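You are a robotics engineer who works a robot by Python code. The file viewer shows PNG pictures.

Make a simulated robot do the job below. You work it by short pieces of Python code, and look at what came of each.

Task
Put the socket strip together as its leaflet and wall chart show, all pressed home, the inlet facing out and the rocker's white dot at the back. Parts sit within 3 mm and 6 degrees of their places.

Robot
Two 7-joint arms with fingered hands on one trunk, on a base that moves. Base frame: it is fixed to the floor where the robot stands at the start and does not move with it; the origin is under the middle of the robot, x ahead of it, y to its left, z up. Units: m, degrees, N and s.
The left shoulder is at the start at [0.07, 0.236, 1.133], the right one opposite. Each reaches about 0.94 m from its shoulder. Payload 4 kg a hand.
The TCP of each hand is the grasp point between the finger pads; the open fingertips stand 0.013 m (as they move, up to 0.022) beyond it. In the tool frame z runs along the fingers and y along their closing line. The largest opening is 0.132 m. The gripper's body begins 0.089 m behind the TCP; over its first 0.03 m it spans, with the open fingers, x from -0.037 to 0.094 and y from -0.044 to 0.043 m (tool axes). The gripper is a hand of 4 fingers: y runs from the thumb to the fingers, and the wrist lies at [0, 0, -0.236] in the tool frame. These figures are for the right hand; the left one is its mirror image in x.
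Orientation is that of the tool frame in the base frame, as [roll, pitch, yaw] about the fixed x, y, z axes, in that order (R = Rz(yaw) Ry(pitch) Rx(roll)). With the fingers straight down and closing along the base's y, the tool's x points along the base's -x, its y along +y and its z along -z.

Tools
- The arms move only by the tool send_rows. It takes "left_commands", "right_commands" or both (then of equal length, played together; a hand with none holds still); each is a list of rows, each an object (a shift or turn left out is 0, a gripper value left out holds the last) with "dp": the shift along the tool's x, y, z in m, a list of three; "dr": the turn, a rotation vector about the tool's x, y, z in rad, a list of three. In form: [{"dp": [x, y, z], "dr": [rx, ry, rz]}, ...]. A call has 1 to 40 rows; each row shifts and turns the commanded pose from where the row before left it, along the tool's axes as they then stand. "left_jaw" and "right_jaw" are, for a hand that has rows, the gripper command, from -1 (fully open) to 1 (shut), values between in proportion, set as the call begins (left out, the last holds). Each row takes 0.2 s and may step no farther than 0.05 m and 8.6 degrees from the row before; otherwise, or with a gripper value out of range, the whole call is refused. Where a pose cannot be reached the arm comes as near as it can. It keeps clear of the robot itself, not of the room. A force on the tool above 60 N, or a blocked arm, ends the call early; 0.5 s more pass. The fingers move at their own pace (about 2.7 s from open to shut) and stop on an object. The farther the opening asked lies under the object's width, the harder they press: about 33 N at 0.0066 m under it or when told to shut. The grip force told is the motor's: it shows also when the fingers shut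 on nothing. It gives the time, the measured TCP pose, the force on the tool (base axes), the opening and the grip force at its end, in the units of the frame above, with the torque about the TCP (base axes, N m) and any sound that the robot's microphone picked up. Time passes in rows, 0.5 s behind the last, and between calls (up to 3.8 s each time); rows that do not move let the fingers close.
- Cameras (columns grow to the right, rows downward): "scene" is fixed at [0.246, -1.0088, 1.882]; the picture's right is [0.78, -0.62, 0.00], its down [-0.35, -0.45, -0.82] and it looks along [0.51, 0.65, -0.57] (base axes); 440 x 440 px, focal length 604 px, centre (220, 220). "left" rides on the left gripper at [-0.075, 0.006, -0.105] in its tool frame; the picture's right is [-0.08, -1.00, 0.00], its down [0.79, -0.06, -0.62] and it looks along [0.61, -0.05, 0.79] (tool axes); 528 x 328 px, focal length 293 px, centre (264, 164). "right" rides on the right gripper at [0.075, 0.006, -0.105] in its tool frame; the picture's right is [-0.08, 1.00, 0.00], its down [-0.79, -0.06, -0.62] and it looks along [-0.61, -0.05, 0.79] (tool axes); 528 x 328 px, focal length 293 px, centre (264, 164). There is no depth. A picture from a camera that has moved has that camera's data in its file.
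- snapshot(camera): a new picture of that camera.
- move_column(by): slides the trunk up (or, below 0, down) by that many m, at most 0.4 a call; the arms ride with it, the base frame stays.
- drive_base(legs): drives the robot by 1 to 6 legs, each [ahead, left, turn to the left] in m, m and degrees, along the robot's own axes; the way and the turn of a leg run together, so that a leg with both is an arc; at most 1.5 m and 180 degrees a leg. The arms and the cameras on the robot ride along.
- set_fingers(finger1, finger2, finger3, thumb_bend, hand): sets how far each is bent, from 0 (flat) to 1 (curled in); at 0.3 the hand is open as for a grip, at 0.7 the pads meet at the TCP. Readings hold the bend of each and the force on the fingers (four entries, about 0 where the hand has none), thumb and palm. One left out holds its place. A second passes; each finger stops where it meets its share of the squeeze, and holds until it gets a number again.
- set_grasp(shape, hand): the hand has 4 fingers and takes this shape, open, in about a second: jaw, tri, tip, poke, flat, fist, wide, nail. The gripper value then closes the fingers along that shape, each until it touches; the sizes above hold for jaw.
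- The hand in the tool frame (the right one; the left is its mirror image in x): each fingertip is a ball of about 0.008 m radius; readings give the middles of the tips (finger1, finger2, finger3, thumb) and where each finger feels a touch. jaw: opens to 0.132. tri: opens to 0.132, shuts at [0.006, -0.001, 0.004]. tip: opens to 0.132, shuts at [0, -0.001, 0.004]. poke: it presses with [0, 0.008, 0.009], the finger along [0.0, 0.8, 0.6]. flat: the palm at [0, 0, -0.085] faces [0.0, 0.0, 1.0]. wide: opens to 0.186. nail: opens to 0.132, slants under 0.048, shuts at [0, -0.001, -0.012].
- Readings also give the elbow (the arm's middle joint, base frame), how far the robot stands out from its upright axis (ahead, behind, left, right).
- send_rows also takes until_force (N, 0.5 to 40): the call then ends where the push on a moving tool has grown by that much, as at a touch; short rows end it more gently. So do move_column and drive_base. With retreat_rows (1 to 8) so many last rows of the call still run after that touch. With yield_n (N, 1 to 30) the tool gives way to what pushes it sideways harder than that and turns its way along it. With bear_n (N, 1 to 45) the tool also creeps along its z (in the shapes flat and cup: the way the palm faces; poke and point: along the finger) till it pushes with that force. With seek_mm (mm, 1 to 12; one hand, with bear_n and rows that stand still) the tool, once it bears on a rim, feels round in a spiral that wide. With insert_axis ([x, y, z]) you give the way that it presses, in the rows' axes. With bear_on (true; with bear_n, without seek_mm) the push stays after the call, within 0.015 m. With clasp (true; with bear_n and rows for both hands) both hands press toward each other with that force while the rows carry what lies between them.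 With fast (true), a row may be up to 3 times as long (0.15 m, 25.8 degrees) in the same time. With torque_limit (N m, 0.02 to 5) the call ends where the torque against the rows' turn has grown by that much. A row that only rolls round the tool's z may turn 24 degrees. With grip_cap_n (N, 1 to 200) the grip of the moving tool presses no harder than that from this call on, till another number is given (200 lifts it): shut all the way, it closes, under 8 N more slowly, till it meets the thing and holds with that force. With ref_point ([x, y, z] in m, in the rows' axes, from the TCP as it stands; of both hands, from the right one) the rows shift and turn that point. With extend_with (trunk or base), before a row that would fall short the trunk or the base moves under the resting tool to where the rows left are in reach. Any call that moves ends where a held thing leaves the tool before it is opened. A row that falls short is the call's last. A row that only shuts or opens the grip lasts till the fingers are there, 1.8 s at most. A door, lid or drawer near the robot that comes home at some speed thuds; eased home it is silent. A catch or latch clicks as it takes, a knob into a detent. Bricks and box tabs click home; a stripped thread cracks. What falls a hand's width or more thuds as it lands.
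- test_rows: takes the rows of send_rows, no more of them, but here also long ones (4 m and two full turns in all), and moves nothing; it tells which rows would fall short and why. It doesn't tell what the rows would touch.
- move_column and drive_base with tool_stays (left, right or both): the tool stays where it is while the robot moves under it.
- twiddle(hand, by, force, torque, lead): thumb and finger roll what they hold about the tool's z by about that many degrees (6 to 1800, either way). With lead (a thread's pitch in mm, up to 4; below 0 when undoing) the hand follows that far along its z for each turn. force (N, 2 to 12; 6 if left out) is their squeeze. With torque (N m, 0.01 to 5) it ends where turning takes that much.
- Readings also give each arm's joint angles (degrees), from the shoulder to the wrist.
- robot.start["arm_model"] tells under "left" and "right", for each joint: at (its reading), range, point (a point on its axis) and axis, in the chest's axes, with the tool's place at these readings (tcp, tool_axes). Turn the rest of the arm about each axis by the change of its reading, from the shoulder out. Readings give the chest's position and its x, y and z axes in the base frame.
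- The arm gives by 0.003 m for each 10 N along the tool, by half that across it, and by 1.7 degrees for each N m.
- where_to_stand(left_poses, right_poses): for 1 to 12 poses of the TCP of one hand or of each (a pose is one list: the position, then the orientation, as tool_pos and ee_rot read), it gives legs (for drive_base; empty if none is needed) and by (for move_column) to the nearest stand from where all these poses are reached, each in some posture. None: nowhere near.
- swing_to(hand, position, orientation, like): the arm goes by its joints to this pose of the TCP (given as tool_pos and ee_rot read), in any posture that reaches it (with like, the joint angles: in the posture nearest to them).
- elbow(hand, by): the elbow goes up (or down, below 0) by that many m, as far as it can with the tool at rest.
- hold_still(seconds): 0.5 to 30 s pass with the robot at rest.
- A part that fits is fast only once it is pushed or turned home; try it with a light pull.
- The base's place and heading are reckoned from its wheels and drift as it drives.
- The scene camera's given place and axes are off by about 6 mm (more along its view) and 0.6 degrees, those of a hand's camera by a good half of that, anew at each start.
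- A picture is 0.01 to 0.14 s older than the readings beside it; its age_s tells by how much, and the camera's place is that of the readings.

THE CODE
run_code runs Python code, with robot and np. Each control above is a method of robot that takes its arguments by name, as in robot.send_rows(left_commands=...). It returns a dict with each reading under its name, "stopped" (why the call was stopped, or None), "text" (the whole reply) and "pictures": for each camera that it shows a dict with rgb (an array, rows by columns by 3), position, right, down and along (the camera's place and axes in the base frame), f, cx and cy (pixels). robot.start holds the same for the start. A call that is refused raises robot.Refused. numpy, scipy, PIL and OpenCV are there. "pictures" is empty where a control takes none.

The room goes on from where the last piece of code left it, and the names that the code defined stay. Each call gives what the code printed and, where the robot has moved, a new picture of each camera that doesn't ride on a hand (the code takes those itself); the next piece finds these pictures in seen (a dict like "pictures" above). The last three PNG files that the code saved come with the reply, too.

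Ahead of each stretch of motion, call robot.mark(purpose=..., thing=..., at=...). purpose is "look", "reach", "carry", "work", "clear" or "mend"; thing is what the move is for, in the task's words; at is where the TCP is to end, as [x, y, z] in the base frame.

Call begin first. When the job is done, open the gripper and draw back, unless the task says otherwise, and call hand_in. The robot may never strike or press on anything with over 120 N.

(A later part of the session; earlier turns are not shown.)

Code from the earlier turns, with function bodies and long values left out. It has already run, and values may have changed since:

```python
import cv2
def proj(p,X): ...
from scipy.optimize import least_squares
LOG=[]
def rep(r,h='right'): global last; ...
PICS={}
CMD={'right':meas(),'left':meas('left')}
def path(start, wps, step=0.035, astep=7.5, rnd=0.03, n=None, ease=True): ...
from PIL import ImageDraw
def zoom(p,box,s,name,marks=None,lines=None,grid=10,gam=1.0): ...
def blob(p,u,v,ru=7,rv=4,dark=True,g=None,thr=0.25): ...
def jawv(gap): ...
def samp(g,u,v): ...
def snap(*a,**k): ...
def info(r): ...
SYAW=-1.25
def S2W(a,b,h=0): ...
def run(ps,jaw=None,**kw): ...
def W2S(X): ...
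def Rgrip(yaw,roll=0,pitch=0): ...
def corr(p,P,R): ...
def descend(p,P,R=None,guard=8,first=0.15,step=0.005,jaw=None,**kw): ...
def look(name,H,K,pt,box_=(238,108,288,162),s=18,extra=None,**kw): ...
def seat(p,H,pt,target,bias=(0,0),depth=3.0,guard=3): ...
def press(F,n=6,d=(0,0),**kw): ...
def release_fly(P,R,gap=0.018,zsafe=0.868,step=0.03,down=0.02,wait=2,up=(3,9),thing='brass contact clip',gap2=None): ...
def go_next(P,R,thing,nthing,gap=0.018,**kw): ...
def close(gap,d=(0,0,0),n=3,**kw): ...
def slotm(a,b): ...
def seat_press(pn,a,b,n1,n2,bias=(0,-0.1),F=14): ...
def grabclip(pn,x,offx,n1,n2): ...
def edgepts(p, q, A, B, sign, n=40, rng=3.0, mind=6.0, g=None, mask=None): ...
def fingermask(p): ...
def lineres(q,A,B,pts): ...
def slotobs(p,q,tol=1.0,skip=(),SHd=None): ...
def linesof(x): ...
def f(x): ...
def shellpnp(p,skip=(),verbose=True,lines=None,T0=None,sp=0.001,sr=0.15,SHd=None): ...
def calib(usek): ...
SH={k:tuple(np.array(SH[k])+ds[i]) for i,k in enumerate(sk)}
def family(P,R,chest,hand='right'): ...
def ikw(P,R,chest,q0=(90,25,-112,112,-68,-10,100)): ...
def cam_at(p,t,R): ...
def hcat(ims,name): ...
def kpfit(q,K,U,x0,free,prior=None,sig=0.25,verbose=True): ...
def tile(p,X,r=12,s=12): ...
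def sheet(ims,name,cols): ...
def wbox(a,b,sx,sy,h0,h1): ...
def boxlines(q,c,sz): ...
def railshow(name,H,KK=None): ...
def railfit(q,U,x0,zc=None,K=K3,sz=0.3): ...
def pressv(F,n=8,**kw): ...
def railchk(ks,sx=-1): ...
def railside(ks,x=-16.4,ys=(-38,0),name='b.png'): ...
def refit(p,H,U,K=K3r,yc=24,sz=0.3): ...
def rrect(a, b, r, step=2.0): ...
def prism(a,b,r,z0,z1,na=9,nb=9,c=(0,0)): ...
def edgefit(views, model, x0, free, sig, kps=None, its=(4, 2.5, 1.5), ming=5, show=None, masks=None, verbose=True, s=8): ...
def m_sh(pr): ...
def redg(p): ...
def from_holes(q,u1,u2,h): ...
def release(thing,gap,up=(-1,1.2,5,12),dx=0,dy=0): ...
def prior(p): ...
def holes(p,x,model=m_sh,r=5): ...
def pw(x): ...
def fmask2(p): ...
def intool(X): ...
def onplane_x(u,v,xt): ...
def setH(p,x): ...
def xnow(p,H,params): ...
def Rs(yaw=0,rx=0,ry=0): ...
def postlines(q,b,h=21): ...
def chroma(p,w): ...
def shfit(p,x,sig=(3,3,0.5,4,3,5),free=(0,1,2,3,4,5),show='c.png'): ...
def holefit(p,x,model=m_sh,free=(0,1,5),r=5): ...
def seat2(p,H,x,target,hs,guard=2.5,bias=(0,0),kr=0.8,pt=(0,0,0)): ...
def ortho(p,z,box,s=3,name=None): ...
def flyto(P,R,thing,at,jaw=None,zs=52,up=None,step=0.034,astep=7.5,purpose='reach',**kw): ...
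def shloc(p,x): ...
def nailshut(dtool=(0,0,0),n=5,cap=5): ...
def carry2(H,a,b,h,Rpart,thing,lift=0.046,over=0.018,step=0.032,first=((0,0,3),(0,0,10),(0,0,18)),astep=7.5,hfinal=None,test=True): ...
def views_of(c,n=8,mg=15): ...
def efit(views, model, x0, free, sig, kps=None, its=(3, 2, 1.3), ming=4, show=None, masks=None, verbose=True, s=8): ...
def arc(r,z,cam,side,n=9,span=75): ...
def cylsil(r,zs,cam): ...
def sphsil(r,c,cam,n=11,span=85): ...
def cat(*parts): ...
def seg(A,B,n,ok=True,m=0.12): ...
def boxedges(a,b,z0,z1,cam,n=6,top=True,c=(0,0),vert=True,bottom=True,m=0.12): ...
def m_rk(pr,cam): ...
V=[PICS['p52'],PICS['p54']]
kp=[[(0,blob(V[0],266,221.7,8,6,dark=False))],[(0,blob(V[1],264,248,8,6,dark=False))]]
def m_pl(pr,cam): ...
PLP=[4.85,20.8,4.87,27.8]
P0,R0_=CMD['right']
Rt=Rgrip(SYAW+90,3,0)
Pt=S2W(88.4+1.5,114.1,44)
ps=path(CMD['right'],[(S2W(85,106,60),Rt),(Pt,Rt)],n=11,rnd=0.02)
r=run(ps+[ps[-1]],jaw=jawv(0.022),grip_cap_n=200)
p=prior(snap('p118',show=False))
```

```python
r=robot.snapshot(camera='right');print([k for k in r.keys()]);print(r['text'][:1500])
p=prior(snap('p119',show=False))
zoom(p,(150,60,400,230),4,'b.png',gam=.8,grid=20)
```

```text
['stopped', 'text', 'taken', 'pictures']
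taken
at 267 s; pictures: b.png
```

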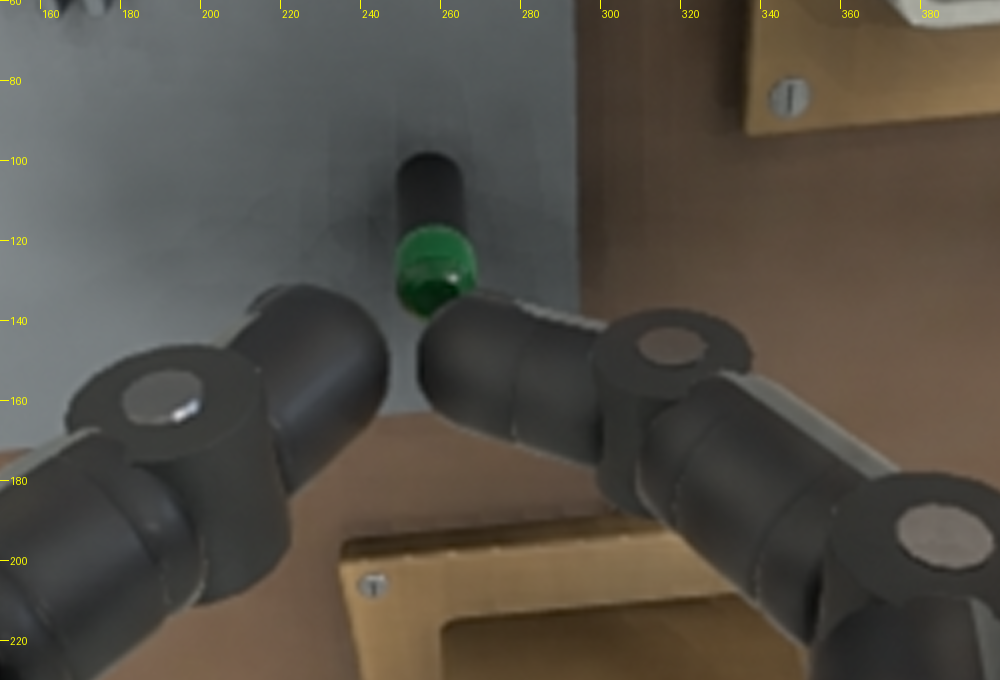

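```python
for l in LOG:
    if l.get('right_shape')=='tip' and l['time_s']<100: print(l['time_s'],l['right_finger_gap'],l['right_grip_force'],l['right_bend'],l['right_fingertips'][1],l['right_fingertips'][3],l['right_fingertips'][0])
print(last['right_bend'])
```

```text
17.0 0.132 0.2 [0.03, 0.3, 0.02, 0.26] [0.0001, 0.0735, 0.0047] [0.0002, -0.0766, 0.0034] [0.0232, 0.1006, -0.0103]
19.7 0.025 0.1 [0.04, 0.66, 0.04, 0.61] [-0.0004, 0.0162, 0.0036] [0.0003, -0.0229, 0.0029] [0.0221, 0.098, -0.0082]
21.9 0.0256 0.1 [0.04, 0.62, 0.01, 0.62] [-0.0008, 0.021, 0.0052] [-0.0008, -0.0237, 0.0044] [0.0221, 0.098, -0.0082]
23.1 0.0256 0.0 [0.04, 0.62, 0.01, 0.62] [-0.0008, 0.021, 0.0052] [0.0008, -0.0228, 0.0042] [0.0221, 0.098, -0.0082]
26.4 0.0065 15.2 [0.24, 0.69, 0.26, 0.67] [0.0003, 0.0093, 0.0051] [0.0001, -0.0138, 0.0031] [0.0227, 0.0802, 0.0019]
40.8 0.016 0.1 [0.01, 0.65, 0.02, 0.65] [0.0001, 0.0153, 0.0047] [0.0003, -0.0173, 0.0036] [0.0234, 0.1032, -0.0121]
42.9 0.0032 5.5 [0.07, 0.71, 0.06, 0.69] [0.0, 0.0063, 0.0044] [0.0003, -0.0088, 0.002] [0.0226, 0.098, -0.0072]
45.6 0.0234 0.0 [0.01, 0.63, 0.01, 0.62] [0.0, 0.0202, 0.005] [-0.0003, -0.0222, 0.0027] [0.0224, 0.1016, -0.0118]
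48.0 0.0155 0.0 [0.02, 0.65, 0.0, 0.65] [0.0, 0.0162, 0.005] [0.0, -0.017, 0.0033] [0.0233, 0.0997, -0.0108]
49.3 0.0089 19.3 [0.14, 0.69, 0.14, 0.67] [0.0, 0.0099, 0.004] [0.0002, -0.0123, 0.0028] [0.0234, 0.0888, -0.0015]
52.1 0.0086 17.2 [0.26, 0.69, 0.26, 0.67] [0.0, 0.0099, 0.004] [0.0002, -0.0123, 0.0028] [0.0231, 0.0783, 0.0034]
63.8 0.0149 0.0 [0.01, 0.66, 0.0, 0.66] [0.0001, 0.0154, 0.0054] [-0.0005, -0.0164, 0.0032] [0.0233, 0.1024, -0.0128]
66.0 0.018 0.0 [0.01, 0.64, 0.0, 0.65] [0.0004, 0.0167, 0.0053] [-0.0001, -0.0191, 0.0034] [0.0233, 0.1024, -0.0128]
67.5 0.0187 0.1 [0.01, 0.64, 0.0, 0.64] [0.0004, 0.0167, 0.0053] [-0.0001, -0.0191, 0.0034] [0.0233, 0.1024, -0.0128]
69.8 0.0103 27.1 [0.21, 0.69, 0.14, 0.68] [0.0001, 0.0109, 0.0039] [0.0001, -0.0104, 0.002] [0.0218, 0.083, 0.0011]
72.8 0.0103 26.5 [0.27, 0.69, 0.14, 0.68] [0.0001, 0.0109, 0.0039] [0.0, -0.0112, 0.0015] [0.0228, 0.0771, 0.0028]
82.6 0.0182 0.0 [0.01, 0.65, 0.01, 0.65] [-0.0003, 0.0167, 0.005] [-0.0001, -0.018, 0.0022] [0.0229, 0.1023, -0.0122]
83.8 0.0182 0.0 [0.01, 0.65, 0.01, 0.65] [-0.0003, 0.0167, 0.005] [-0.0001, -0.018, 0.0022] [0.0229, 0.1023, -0.0122]
84.9 0.0103 31.2 [0.07, 0.69, 0.07, 0.68] [-0.0001, 0.0106, 0.0035] [0.0001, -0.0104, 0.0024] [0.0237, 0.0976, -0.008]
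85.8 0.0103 32.2 [0.17, 0.69, 0.22, 0.68] [-0.0001, 0.0106, 0.0035] [0.0001, -0.0104, 0.0024] [0.0233, 0.085, 0.0009]
88.8 0.0103 32.7 [0.15, 0.69, 0.27, 0.68] [-0.0001, 0.0106, 0.0035] [0.0001, -0.0104, 0.0024] [0.0233, 0.0894, -0.0014]
99.4 0.0186 0.1 [0.0, 0.65, 0.02, 0.65] [-0.0011, 0.018, 0.0051] [0.0002, -0.018, 0.0028] [0.0229, 0.1027, -0.0124]
[0.03, 0.74, 0.05, 0.65]
at 267 s; pictures: none, as the robot has not moved
```

```python
p=PICS['p118'];x=efit([p],m_pl,np.r_[87,114.1,-0.3,0,0,0,PLP],[0,1,2],[3,3,0.3],its=(2,1.3))
Pp,Rp=pw(x);G=Pp+[0,0,0.0215]-Rt@np.array([0,0.0004,0])
T1=corr(p,G+[0,0,0.022],Rt)
r=run([T1]*2,jaw=jawv(0.025));info(r)
p=prior(snap('p120',show=False));print('tool',W2S(p['T'][0]))
zoom(p,(150,60,400,230),4,'b.png',gam=.8,grid=20)
```

```text
efit [86.88, 113.41, -0.6, 0.0, 0.0, 0.0, 4.85, 20.8, 4.87, 27.8] n [32] med px 0.17
t 267.7 stop: None | pos [0.877, 0.1221, 0.8541] [176.9, -0.1, -90.9] F [0.4, 0.4, 0.1] T [-0.03, 0.01, 0.03] gap 0.0242 grip 0.0
   meas-cmd mm [-3.2  1.2 -0.3] deg [ 0.08 -0.16  0.25]
right_finger forces: [0.1, 0.0, 0.0, 0.0, 0.1, 0.0]
right_fingertips: [[0.023, 0.1027, -0.0121], [0.0001, 0.0211, 0.0053], [-0.0222, 0.1028, -0.012], [-0.0003, -0.0225, 0.0041]]
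right_joint angles: [91.7, 5.3, -112.1, 85.8, -68.6, 6.1, -7.8]
tool [ 87.4299 113.8648  43.9463]
at 268 s; pictures: scene, b.png
```

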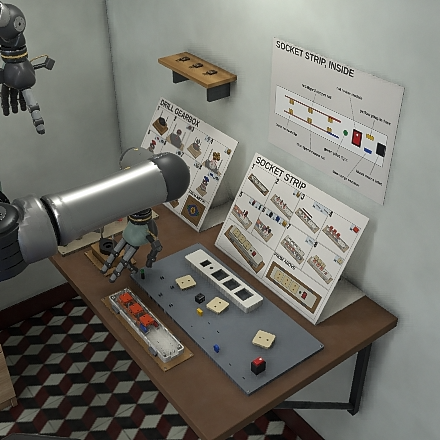

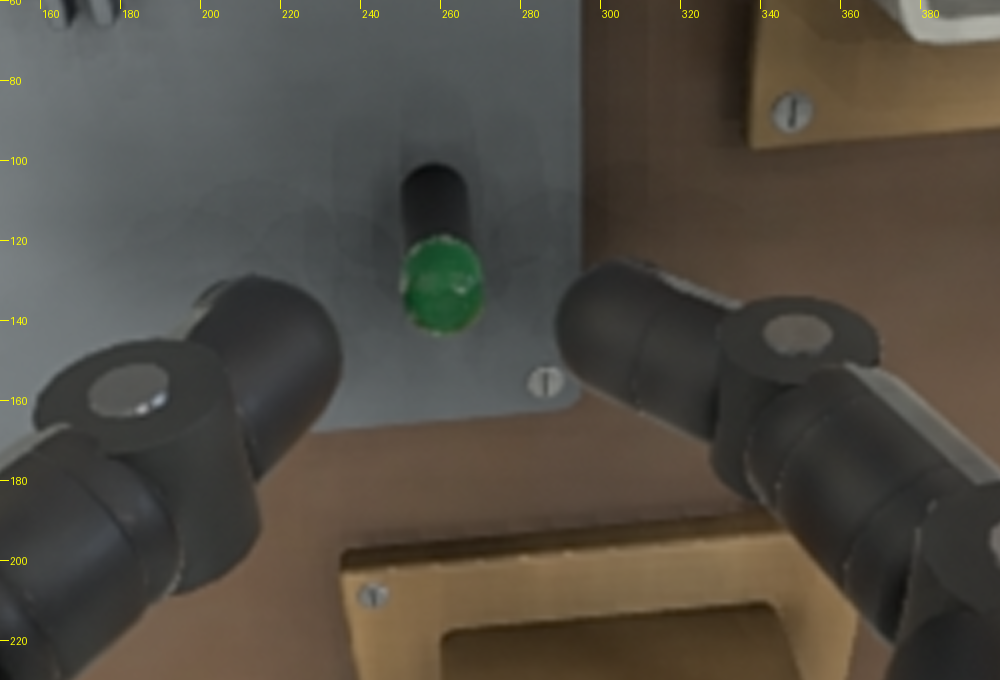

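```python
x=efit([p],m_pl,x,[0,1,2],[3,3,0.5],its=(4,2,1.3));Pp,Rp=pw(x);G=Pp+[0,0,0.0212]-Rt@np.array([0,0.0004,0])
r=descend(p,G,Rt,guard=3,jaw=jawv(0.018))
p=prior(snap('p121',show=False));print('tool',W2S(p['T'][0]))
x=efit([p],m_pl,x,[0,1,2],[3,3,1],its=(4,2,1.3),show='a.png');t,R=p['T'];print('axis at pinch in tool',(R.T@(pw(x)[0]+[0,0,0.017]-t)*1000).round(2))
zoom(p,(150,60,400,230),4,'b.png',gam=.8,grid=20)
```

```text
efit [86.49, 114.83, -0.6, 0.0, 0.0, 0.0, 4.85, 20.8, 4.87, 27.8] n [37] med px 0.11
t 269.4 stop: None | pos [0.8775, 0.1222, 0.8308] [177.0, 0.1, -91.5] F [-0.1, 0.0, 0.0] T [-0.01, 0.03, 0.01] gap 0.0193 grip 0.0
   meas-cmd mm [-2.2  0.3 -0.2] deg [ 0.21 -0.14  0.02]
right_finger forces: [0.0, 0.0, 0.0, 0.1, 0.0, 0.0]
right_fingertips: [[0.0233, 0.1022, -0.0118], [0.0008, 0.0167, 0.0055], [-0.0222, 0.1028, -0.012], [0.0002, -0.0187, 0.0036]]
right_joint angles: [89.2, 4.7, -113.3, 84.1, -66.9, 4.4, -8.3]
tool [ 87.4591 115.0199  20.571 ]
efit [87.53, 113.99, -0.99, 0.0, 0.0, 0.0, 4.85, 20.8, 4.87, 27.8] n [36] med px 0.15
axis at pinch in tool [ 1.04 -0.32  4.55]
at 269 s; pictures: scene, a.png, b.png
```

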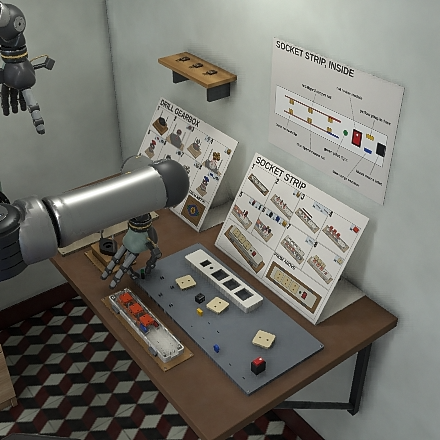

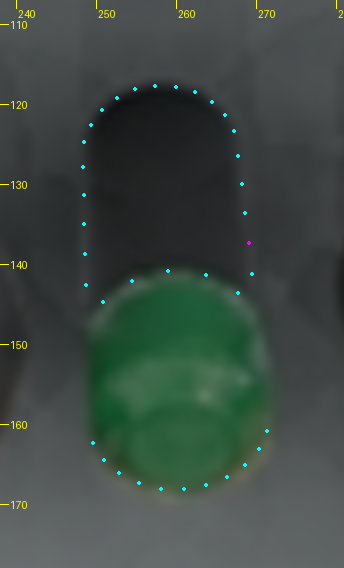

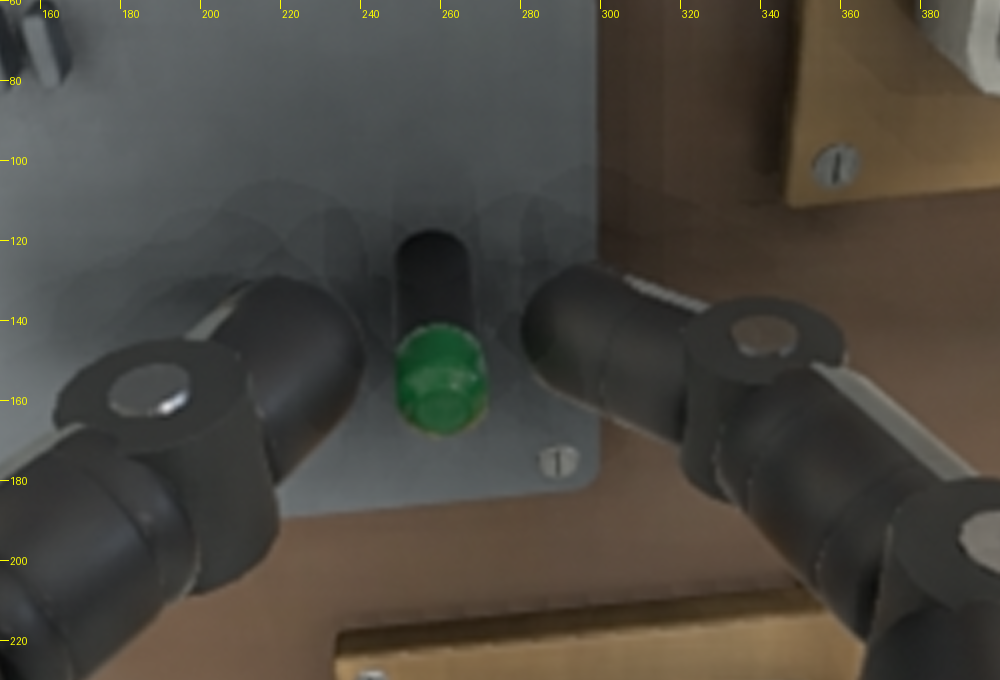

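```python
r=close(0.004,d=(0.3,-1.2,0),n=3)
p=prior(snap('p122',show=False));print('tool',W2S(p['T'][0]))
x=efit([p],m_pl,x,[0,1,2,3,4],[3,3,0.5,2,2],its=(3,2,1.3),show='a.png');t,R=p['T'];print('axis at pinch in tool',(R.T@(pw(x)[0]+pw(x)[1]@[0,0,0.017]-t)*1000).round(2))
H=setH(p,x)
zoom(p,(150,60,400,230),4,'b.png',gam=.8,grid=20)
```

```text
t 270.4 stop: None | pos [0.8772, 0.1217, 0.8304] [177.0, 0.2, -91.4] F [0.6, -0.3, 0.5] T [0.02, 0.02, 0.03] gap 0.0097 grip 28.1
   meas-cmd mm [-2.8  1.  -0.6] deg [ 0.31 -0.14  0.12]
right_mean force: [-0.01, -0.11, -0.08]
right_finger forces: [0.1, 18.7, 0.0, 0.1, 18.5, 0.0]
right_fingertips: [[0.0226, 0.098, -0.0099], [-0.0002, 0.0098, 0.0039], [-0.0226, 0.0991, -0.0098], [-0.0008, -0.0117, 0.002]]
right_touch: [-, [-0.0007, 0.004, 0.0029], -, [-0.0006, -0.0057, 0.0031]]
right_joint angles: [89.3, 5.0, -113.3, 84.2, -66.9, 4.3, -8.4]
[0.06, 0.7, 0.05, 0.67]
tool [ 87.659  113.367   20.6966]
efit [87.26, 115.55, -0.6, -1.11, 2.06, 0.0, 4.85, 20.8, 4.87, 27.8] n [32] med px 0.25
axis at pinch in tool [-2.49 -0.43  4.3 ]
at 270 s; pictures: scene, a.png, b.png
```

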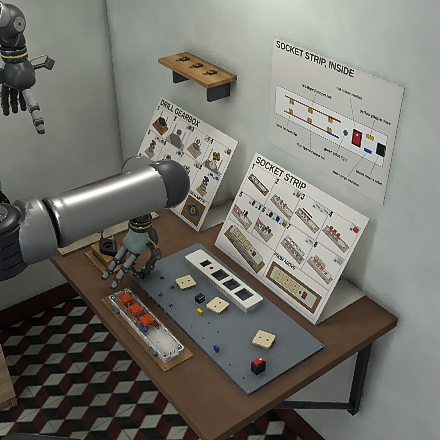

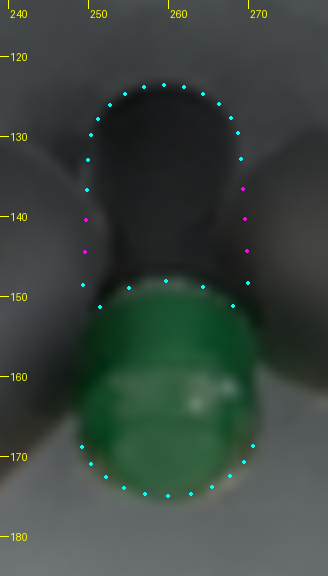

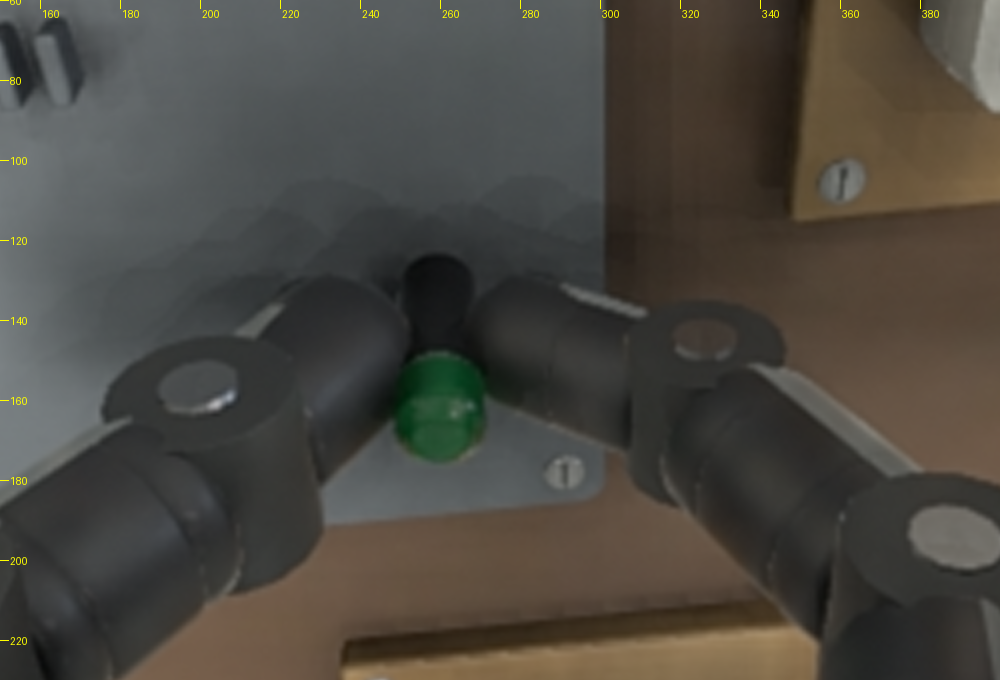

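```python
robot.mark(purpose='carry',thing='green pilot light',at=[float(v) for v in S2W(0,-88.1,22)])
P0,R0_=CMD['right']
r=run([(P0+[0,0,z],R0_) for z in(0.003,0.008,0.016,0.026)]);info(r)
p=prior(snap('p123',show=False));print('tool',W2S(p['T'][0]))
x=efit([p],m_pl,xnow(p,H,PLP),[0,1,2,3,4],[3,3,0.5,3,3],its=(3,2,1.3),show='a.png');t,R=p['T'];print('axis at pinch in tool',(R.T@(pw(x)[0]+pw(x)[1]@[0,0,0.017]-t)*1000).round(2))
zoom(p,(220,80,300,180),9,'b.png',gam=.7,grid=10)
```

```text
t 271.7 stop: None | pos [0.8779, 0.1196, 0.8544] [177.0, 0.2, -91.4] F [-0.1, 0.2, 0.3] T [0.03, 0.02, -0.02] gap 0.0097 grip 29.4
   meas-cmd mm [-2.1 -1.1 -2.6] deg [ 0.31 -0.14  0.12]
right_finger forces: [0.0, 25.1, 0.0, 0.0, 25.0, 0.1]
right_fingertips: [[0.0222, 0.0781, 0.0034], [-0.0002, 0.0098, 0.0039], [-0.0229, 0.0796, 0.0029], [0.0003, -0.0109, 0.0014]]
right_touch: [-, [-0.0013, 0.0046, 0.0027], -, [0.0002, -0.0053, 0.0017]]
right_joint angles: [91.6, 6.0, -111.5, 86.5, -68.9, 5.6, -7.4]
tool [ 88.4226 111.7907  44.7244]
efit [88.09, 114.74, 23.69, -1.26, 0.34, -0.03, 4.85, 20.8, 4.87, 27.8] n [29] med px 0.12
axis at pinch in tool [-3.3   0.03  4.06]
at 272 s; pictures: scene, a.png, b.png
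```

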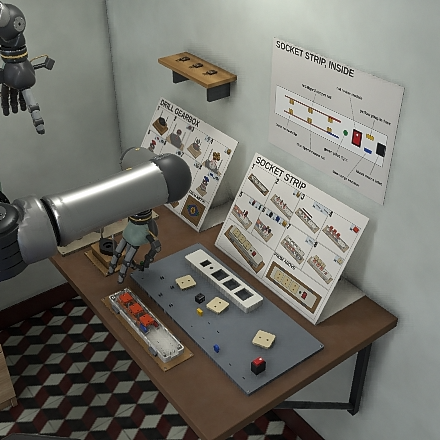

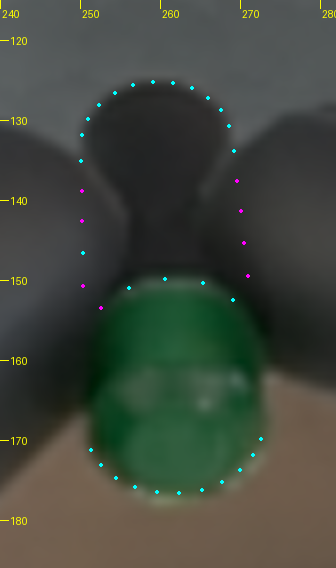

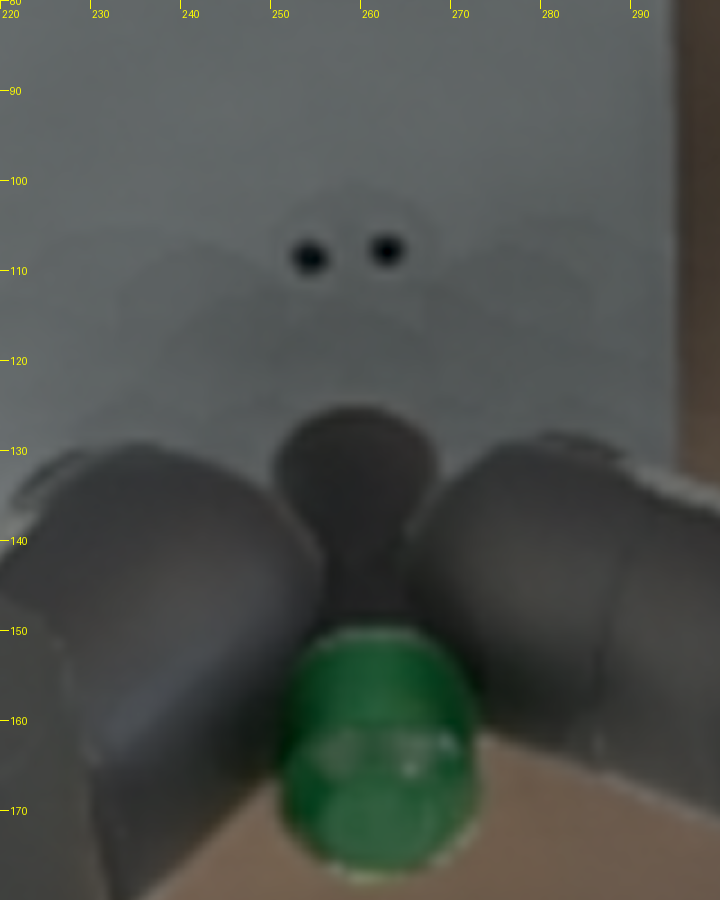

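```python
def pljoint(p,x):
    t,R=p['T'];return (R.T@(pw(x)[0]+pw(x)[1]@[0,0,0.017]-t)*1000).round(2)
H=setH(p,x)
p=prior(snap('p124',show=False));x=efit([p],m_pl,xnow(p,H,PLP),[0,1,2,3,4],[3,3,0.3,3,3],its=(2,1.3));print(pljoint(p,x))
P0,R0_=CMD['right']
r=run([(P0+[0,0,0.004],R0_),(P0+[0,0,0.008],R0_)],grip_cap_n=11);info(r)
p=prior(snap('p125',show=False));x=efit([p],m_pl,xnow(p,H,PLP),[0,1,2,3,4],[3,3,0.3,3,3],its=(3,2,1.3));print(pljoint(p,x))
hcat([zoom(PICS[k],(235,115,285,185),9,None,gam=.7,grid=10) for k in('p123','p124','p125')],'b.png')
```

```text
efit [88.11, 114.69, 23.76, -1.26, 0.29, -0.03, 4.85, 20.8, 4.87, 27.8] n [29] med px 0.14
[-3.26  0.03  3.99]
t 272.6 stop: None | pos [0.8781, 0.1203, 0.8641] [177.0, 0.2, -91.4] F [-0.2, 0.3, 0.4] T [0.01, 0.03, 0.01] gap 0.0093 grip 12.2
   meas-cmd mm [-1.9 -0.4 -0.9] deg [ 0.31 -0.14  0.12]
right_finger forces: [0.0, 11.1, 0.0, 0.0, 11.0, 0.1]
right_fingertips: [[0.0228, 0.0768, 0.0042], [0.0, 0.0093, 0.0028], [-0.0229, 0.0778, 0.0046], [0.0, -0.0127, 0.0023]]
right_touch: [-, [-0.0007, 0.0034, 0.0036], -, [-0.0016, -0.0045, 0.003]]
right_joint angles: [92.3, 6.2, -110.9, 87.1, -69.6, 6.1, -7.0]
efit [88.29, 114.78, 33.35, -1.24, -0.32, -0.02, 4.85, 20.8, 4.87, 27.8] n [30] med px 0.12
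[-2.73  0.02  4.05]
at 273 s; pictures: scene, b.png
```

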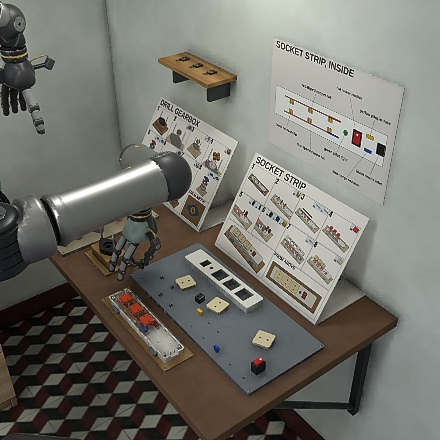

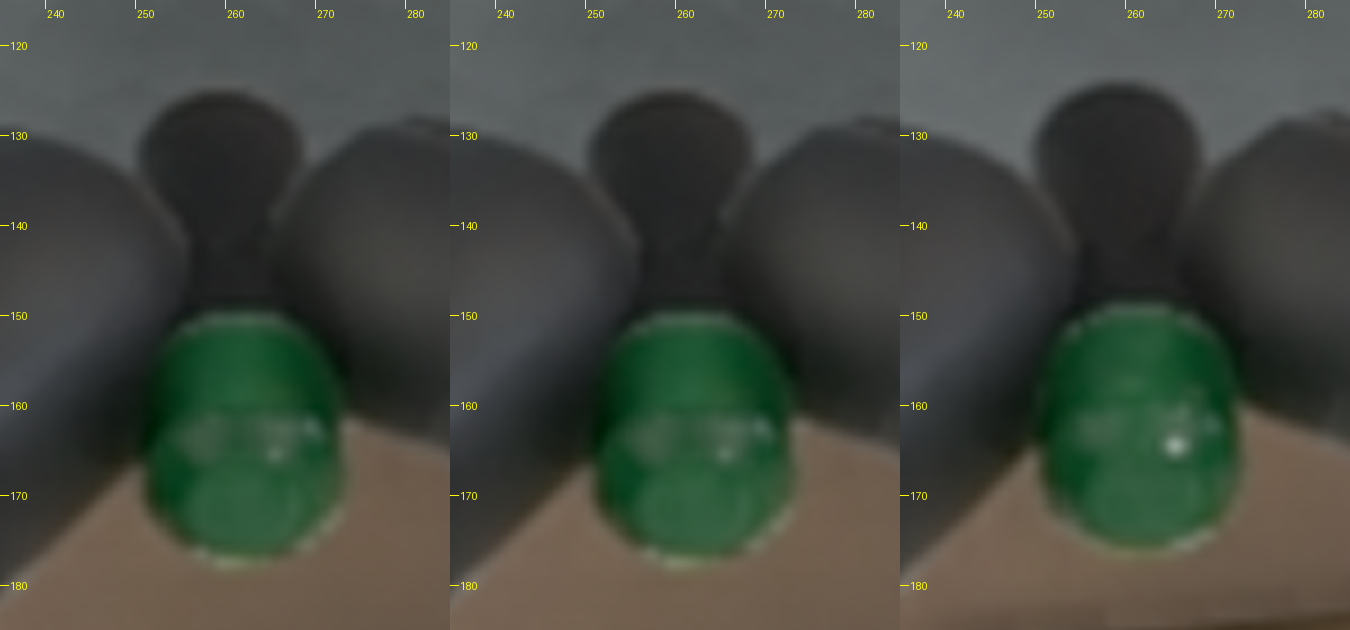

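```python
x[2]+=0.4;x=efit([p],m_pl,x,[0,1,3,4],[3,3,3,3],its=(2,1.3));H=setH(p,x)
r=carry2(H,1.5,-88.1,11,Rs(0),'green pilot light',first=((-1,-3,1),),lift=0.002,over=0.02,hfinal=0)
p=snap('p126',show=False);q=shellpnp(p);print('tool',W2S(p['T'][0]))
x=efit([p],m_pl,xnow(p,H,PLP),[0,1,2,3,4],[3,3,0.4,3,3],its=(3,2,1.3),show='a.png');print(pljoint(p,x))
zoom(p,(150,0,380,230),4.5,'b.png',gam=.8,marks=[proj(q,S2W(*SH[k])) for k in('plF','plB','rkF','rkB')])
```

```text
efit [88.28, 114.56, 33.75, -0.98, -0.32, -0.02, 4.85, 20.8, 4.87, 27.8] n [30] med px 0.12
t 275.4 stop: None | pos [0.7844, -0.0812, 0.8411] [176.7, 1.3, -91.5] F [0.2, -0.3, 0.0] T [-0.01, 0.01, -0.01] gap 0.0086 grip 11.1
   meas-cmd mm [-3.  -0.4 -1.3] deg [ 0.14  0.05 -0.08]
right_finger forces: [0.0, 8.6, 0.0, 0.0, 8.5, 0.0]
right_fingertips: [[0.0228, 0.0768, 0.0042], [-0.0004, 0.0101, 0.0047], [-0.0229, 0.0778, 0.0046], [0.0004, -0.012, 0.003]]
right_touch: [-, [-0.0014, 0.004, 0.0042], -, [-0.002, -0.0051, 0.0035]]
right_joint angles: [93.0, 41.3, -118.6, 119.7, -64.8, -7.5, -12.7]
loc: slots ['varB', 'rkF', 'rkB', 'fuB'] edges {'backOut': 37, 'backIn': 31, 'frontIn': 34, 'matTop': 28, 'endOutL': 8, 'endInL': 6} med res 0.25 corr [ 1.15  0.33 -1.21 -0.18  0.01  0.08]
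tool [  0.8586 -89.934   29.29  ]
efit [0.8, -87.34, 8.54, 0.79, -0.63, 0.03, 4.85, 20.8, 4.87, 27.8] n [30] med px 0.11
[-2.28  0.03  3.81]
at 275 s; pictures: scene, a.png, b.png
```

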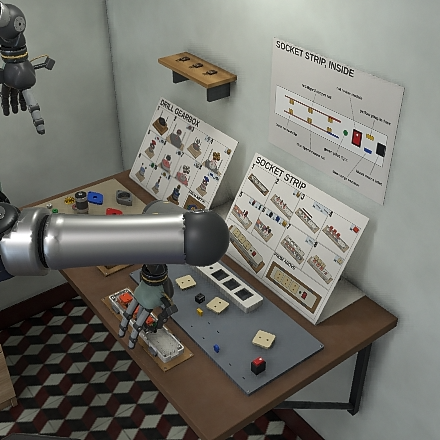

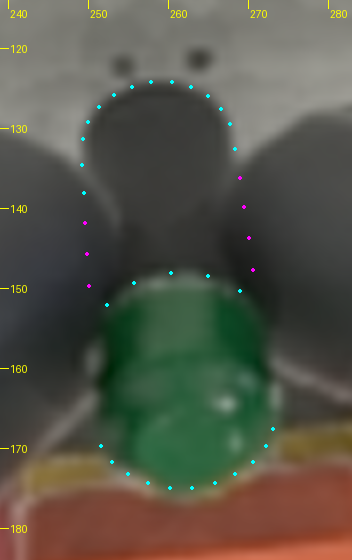

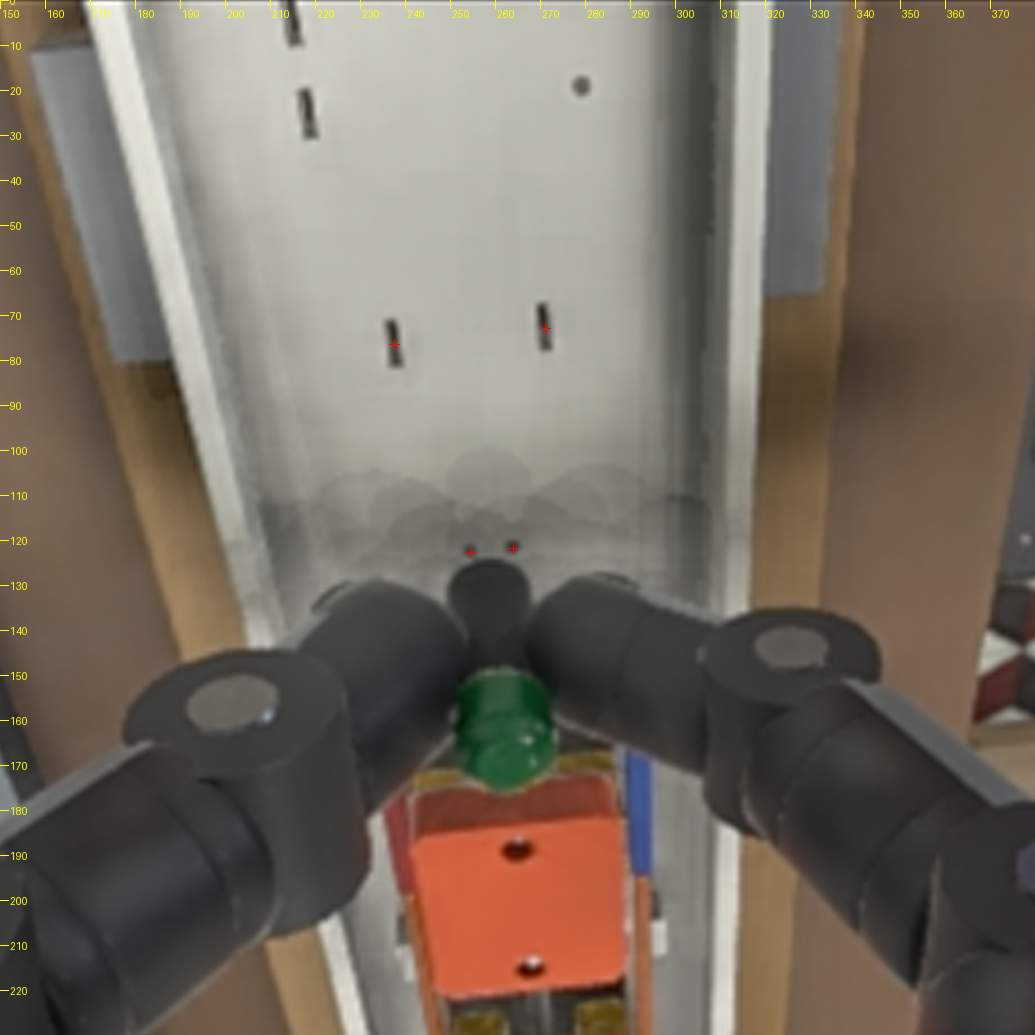

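```python
H=setH(p,x)
r=seat2(p,H,x,(0,-88.1),(0,0.6,1.5,2.5,3.5,4.5,5.5),guard=3,bias=(0.1,0.1),kr=0.6)
p=snap('p127',show=False);q=shellpnp(p);print('tool',W2S(p['T'][0]))
x=efit([p],m_pl,xnow(p,H,PLP),[0,1,2,3,4],[3,3,0.4,3,3],its=(3,2,1.3),show='a.png');print(pljoint(p,x))
```

```text
shift [-0.7  -0.66] [-0.48  0.38 -0.03]
t 277.0 stop: None | pos [0.7843, -0.0808, 0.8362] [176.4, 0.9, -91.4] F [0.2, 0.1, 3.1] T [0.03, -0.02, -0.02] gap 0.0083 grip 10.7
   meas-cmd mm [-2.5  0.5 -0.7] deg [ 0.21 -0.02  0.06]
right_finger forces: [0.0, 8.9, 0.0, 0.0, 8.9, 0.0]
right_fingertips: [[0.0228, 0.0768, 0.0042], [-0.0004, 0.0101, 0.0047], [-0.0229, 0.0778, 0.0046], [0.0004, -0.012, 0.003]]
right_touch: [-, [-0.0015, 0.0052, 0.0047], -, [-0.0012, -0.0049, 0.0034]]
right_joint angles: [92.5, 40.9, -118.7, 119.1, -64.9, -7.4, -12.9]
loc: slots ['varB', 'rkF', 'rkB', 'fuB'] edges {'backOut': 37, 'backIn': 32, 'frontIn': 35, 'matTop': 27, 'endOutL': 8, 'endInL': 4} med res 0.24 corr [ 1.78 -0.03  0.21 -0.18  0.03  0.03]
tool [  0.6429 -90.8048  25.7342]
efit [0.19, -87.76, 4.73, 1.37, -0.33, 0.04, 4.85, 20.8, 4.87, 27.8] n [30] med px 0.2
[-2.58  0.3   4.07]
at 277 s; pictures: scene, a.png
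```

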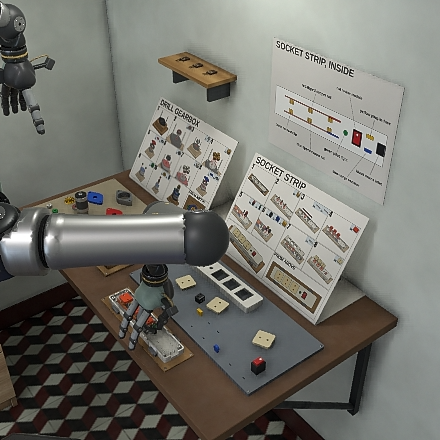

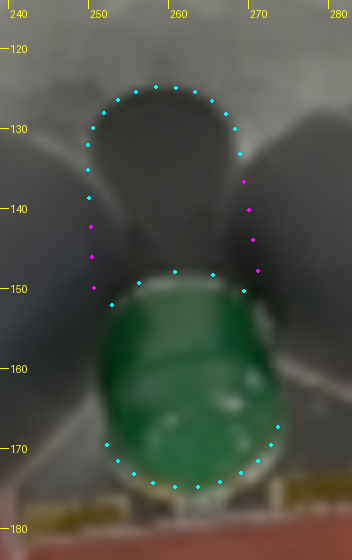

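```python
H=setH(p,x)
robot.mark(purpose='work',thing='green pilot light',at=[float(v) for v in S2W(0,-90.5,21)])
r=press(13,7,d=(-0.3,0),grip_cap_n=20)
p=snap('p128',show=False);q=shellpnp(p);print('tool',W2S(p['T'][0]))
x=xnow(p,H,PLP);print(x[:6].round(2));x[0:2]=0,-88.1
x=efit([p],m_pl,x,[0,1,2,3,4],[.3,.3,3,3,3],its=(3,2,1.3),show='a.png');print(pljoint(p,x))
```

```text
t 278.6 stop: None | pos [0.7842, -0.0801, 0.8295] [176.4, 1.0, -91.6] F [-0.7, -2.2, 11.3] T [-0.01, 0.01, -0.01] gap 0.0089 grip 19.5
   meas-cmd mm [-2.3  1.2 -7.4] deg [ 0.31 -0.03 -0.14]
right_mean force: [0.03, -1.25, 7.27]
right_finger forces: [0.0, 18.9, 0.1, 0.0, 19.5, 0.1]
right_fingertips: [[0.022, 0.0782, 0.0047], [-0.0004, 0.0101, 0.0047], [-0.0229, 0.0778, 0.0046], [0.0001, -0.0114, 0.0023]]
right_touch: [-, [-0.001, 0.0048, 0.0038], -, [-0.001, -0.0049, 0.0031]]
right_joint angles: [91.6, 40.5, -118.9, 118.3, -64.3, -8.1, -13.4]
heard: snap
loc: slots ['varB', 'rkF', 'rkB', 'fuB'] edges {'backOut': 38, 'backIn': 32, 'frontIn': 32, 'matTop': 23, 'endOutL': 7} med res 0.24 corr [ 1.81  0.03 -0.29 -0.16  0.02  0.09]
tool [  0.3921 -90.0231  18.8986]
[ -0.05 -86.97  -2.11   1.38  -0.38   0.05]
efit [0.03, -87.97, 0.05, 0.97, -1.57, 0.05, 4.85, 20.8, 4.87, 27.8] n [19] med px 0.15
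[-1.73  0.71  1.93]
at 279 s; pictures: scene, a.png
```

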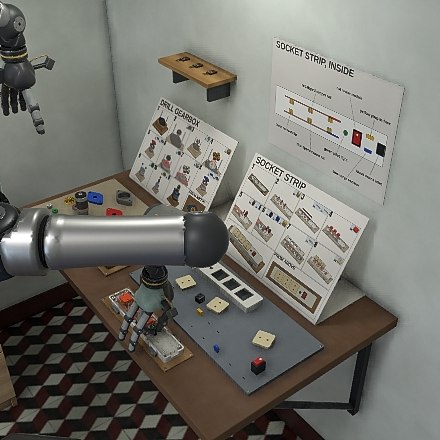

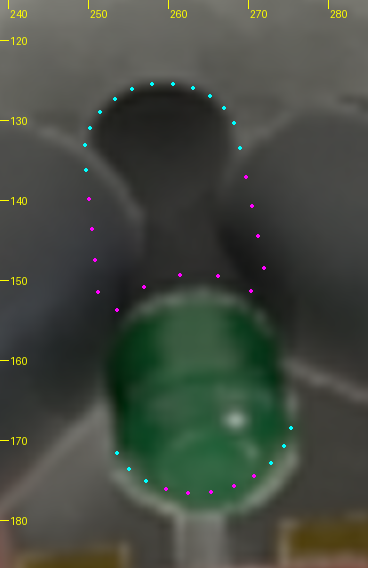

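```python
r=release('green pilot light',0.020,up=(-1,0.5,4,12,22));assert not r['stopped']
p=snap('p129',show=False);q=shellpnp(p)
x=efit([p],m_pl,np.r_[0,-88.1,0,0,0,0,PLP],[0,1,2,3,4],[.3,.3,1,3,3],its=(3,2,1.3),show='a.png');xpl=x.copy()
Rt=Rgrip(SYAW+90,1.5,0)
r=flyto(S2W(127.6+2,-325,52),Rt,'red rocker switch',S2W(127.6,-325,24),jaw=jawv(0.040),zs=56,grip_cap_n=200)
p=prior(snap('p130',show=False));print('tool',W2S(p['T'][0]))
zoom(p,(0,0,528,328),2.5,'b.png',gam=.8,grid=20,marks=[proj(p['q'],S2W(127.6,-325,26))])
```

```text
t 280.1 stop: None | pos [0.7843, -0.0802, 0.8514] [176.3, 1.0, -91.5] F [0.1, 0.1, -0.2] T [0.01, -0.02, 0.01] gap 0.02 grip 0.1
   meas-cmd mm [-2.2  1.1 -0.1] deg [ 0.31  0.07 -0.04]
right_finger forces: [0.0, 0.0, 0.0, 0.0, 0.0, 0.1]
right_fingertips: [[0.0229, 0.0926, -0.0043], [0.0005, 0.0173, 0.0047], [-0.0232, 0.0948, -0.0066], [0.0002, -0.0184, 0.0036]]
right_joint angles: [93.9, 41.5, -117.5, 120.6, -66.6, -6.3, -11.8]
loc: slots ['varB', 'rkF', 'rkB', 'fuB'] edges {'backOut': 34, 'backIn': 32, 'frontIn': 35, 'matTop': 29, 'endOutL': 8, 'endInL': 8} med res 0.26 corr [ 1.01 -0.34 -0.98 -0.17  0.02  0.08]
efit [0.1, -87.93, -0.43, -0.22, -1.96, 0.0, 4.85, 20.8, 4.87, 27.8] n [37] med px 0.1
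t 283.2 stop: None | pos [0.908, -0.318, 0.8616] [178.4, 0.2, -91.4] F [0.3, -0.3, 0.3] T [0.0, -0.01, 0.01] gap 0.0399 grip 0.1
   meas-cmd mm [-2.1 -0.1 -1.2] deg [ 0.2   0.1  -0.15]
right_finger forces: [0.0, 0.0, 0.0, 0.0, 0.0, 0.0]
right_fingertips: [[0.0237, 0.1028, -0.0129], [0.0003, 0.0282, 0.0055], [-0.0231, 0.1012, -0.0113], [-0.0001, -0.0294, 0.0029]]
right_joint angles: [98.4, 57.3, -122.4, 88.2, -65.9, 6.1, -57.6]
tool [ 127.5126 -324.9641   50.9509]
at 283 s; pictures: scene, a.png, b.png
```

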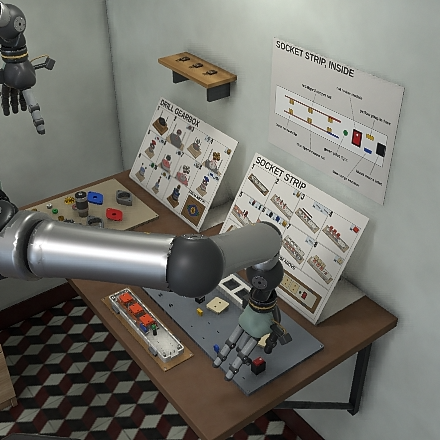

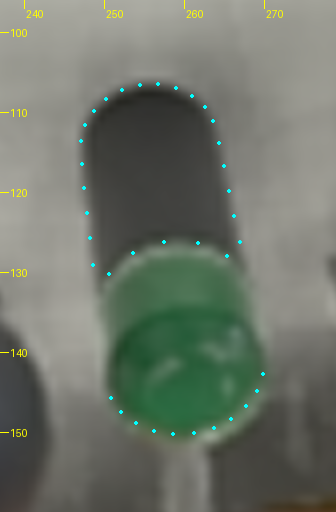

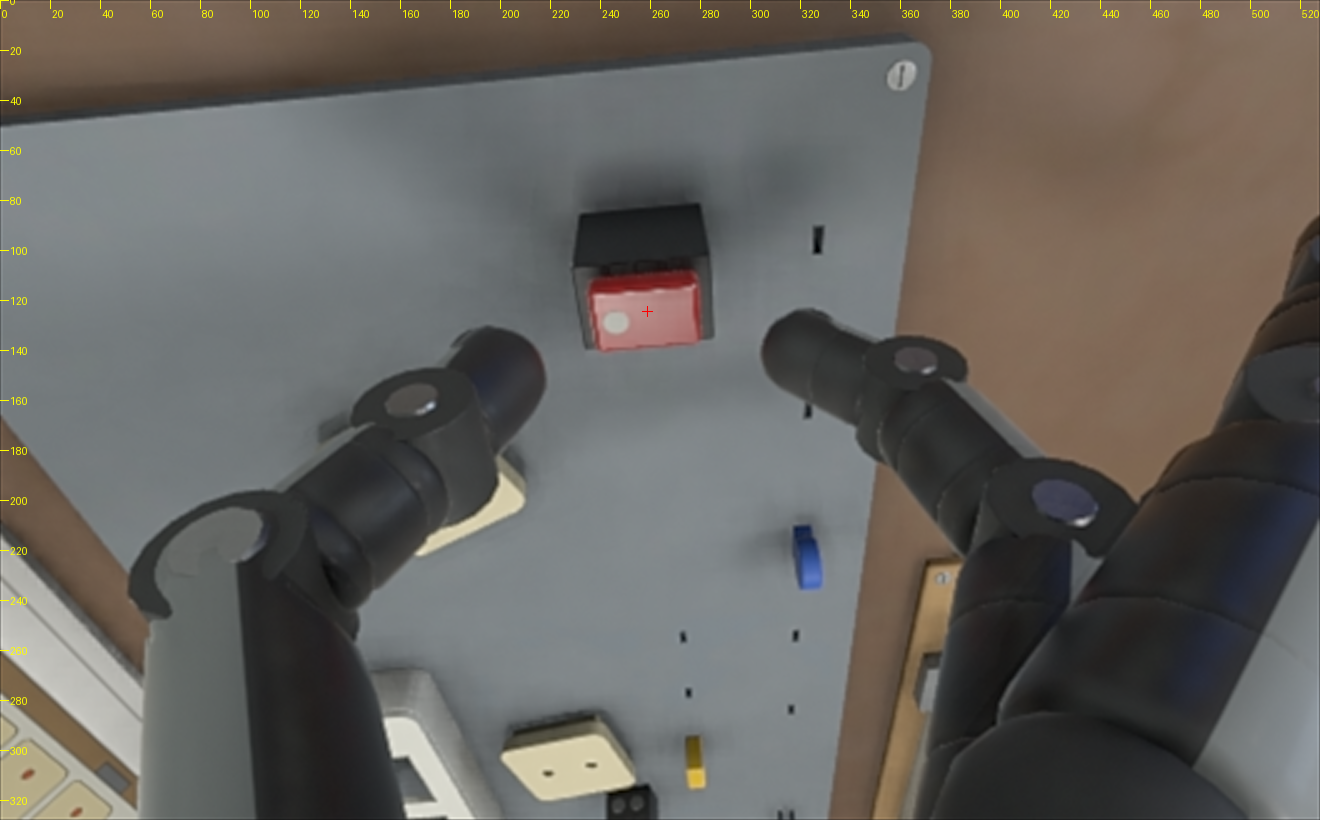

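```python
def m_rk(pr,cam):
    a,b,h,dx,dz=pr;E=boxedges(a,b,0,h,cam);s=-np.sign(cam[1])
    E=[e for e in E if not(abs(e[1][0][0])>.9 and e[0][0][2]==h and e[0][0][1]*s>0)]   # far top edge is hidden by the button
    E+=[seg((sx*(a/2-1.6),s*b/2,h),(sx*(a/2-0.6),s*b/2,h),2) for sx in(-1,1)]
    return cat(*E)+([(dx,0,dz)],)
def dot(p,x):
    P_,R_=pw(x);u,v=proj(p['q'],P_+R_@np.array([x[9],0,x[10]])/1000);return [(0,blob(p,u,v,8,7,dark=False,g=p['f32'][...,2],thr=0.4))]
x=np.r_[127.6,-325,-0.3,0,0,0,28,19,26,7.5,31]
kp=[[(0,blob(p,246.3,128.7,8,7,dark=False,g=p['f32'][...,2],thr=0.4))]]
x=efit([p],m_rk,x,[0,1,5,6,7,8,9,10],[3,3,3,2,0.5,1,2,2],kps=kp,its=(4,2,1.3),show='a.png')
```

```text
efit [127.89, -328.23, -0.3, 0.0, 0.0, 0.39, 27.03, 16.14, 31.51, 5.82, 35.04] n [40] med px 0.19
at 283 s; pictures: a.png
```

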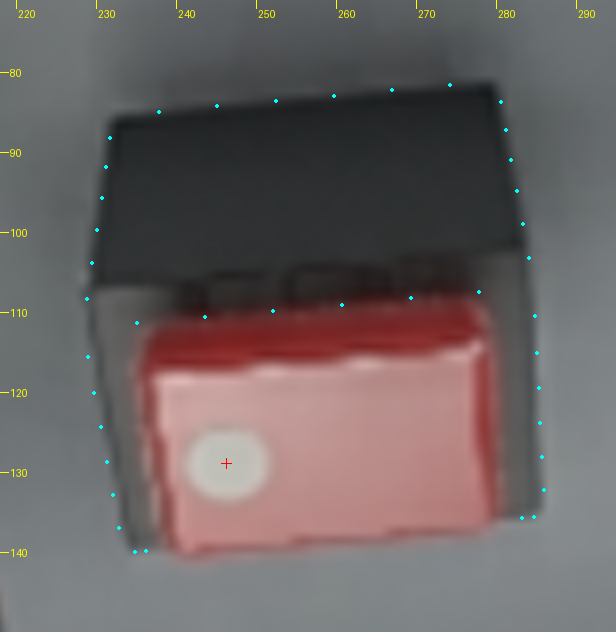

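```python
def cornerfit(q,U,Kf,x0,free,sig=None):
    x=np.array(x0,float);free=list(free);U=np.array(U,float)
    def f(z):
        y=x.copy();y[free]=z;P_,R_=pw(y);r=((proj(q,P_+np.array(Kf(y[6:]))/1000@R_.T)-U)/.3).ravel()
        return r if sig is None else np.r_[r,(z-np.array(x0,float)[free])/sig]
    s=least_squares(f,x[free]);x[free]=s.x;print('corners',x.round(2).tolist(),'res',(s.fun[:U.size]*.3).round(1));return x
Krk=lambda pr:[(pr[0]/2,-pr[1]/2,0),(-pr[0]/2,-pr[1]/2,0),(pr[0]/2,-pr[1]/2,pr[2]),(-pr[0]/2,-pr[1]/2,pr[2]),(pr[0]/2,pr[1]/2,pr[2]),(-pr[0]/2,pr[1]/2,pr[2])]
x=cornerfit(p['q'],[(231.8,85.8),(280.2,81.3),(228.8,106.8),(284,102),(233.8,140.2),(286,135.5)],Krk,np.r_[127.6,-325,-0.3,0,0,0,28,19,26,7.5,31],[0,1,5,6,7,8])
x=efit([p],m_rk,x,[0,1,5,6,7,8,9,10],[3,3,3,2,1,1,2,2],kps=kp,its=(1.3,1.2),show='a.png')
RKP=x[6:].copy()
```

```text
corners [127.99, -326.38, -0.3, 0.0, 0.0, 0.21, 27.53, 19.56, 25.95, 7.5, 31.0] res [-0.1 -0.1  0.2  0.  -0.3  0.1  0.2 -0.   0.5 -0.2 -0.3  0.1]
efit [127.99, -326.68, -0.3, 0.0, 0.0, 0.22, 27.53, 19.23, 26.71, 5.95, 32.47] n [36] med px 0.12
at 283 s; pictures: a.png
```

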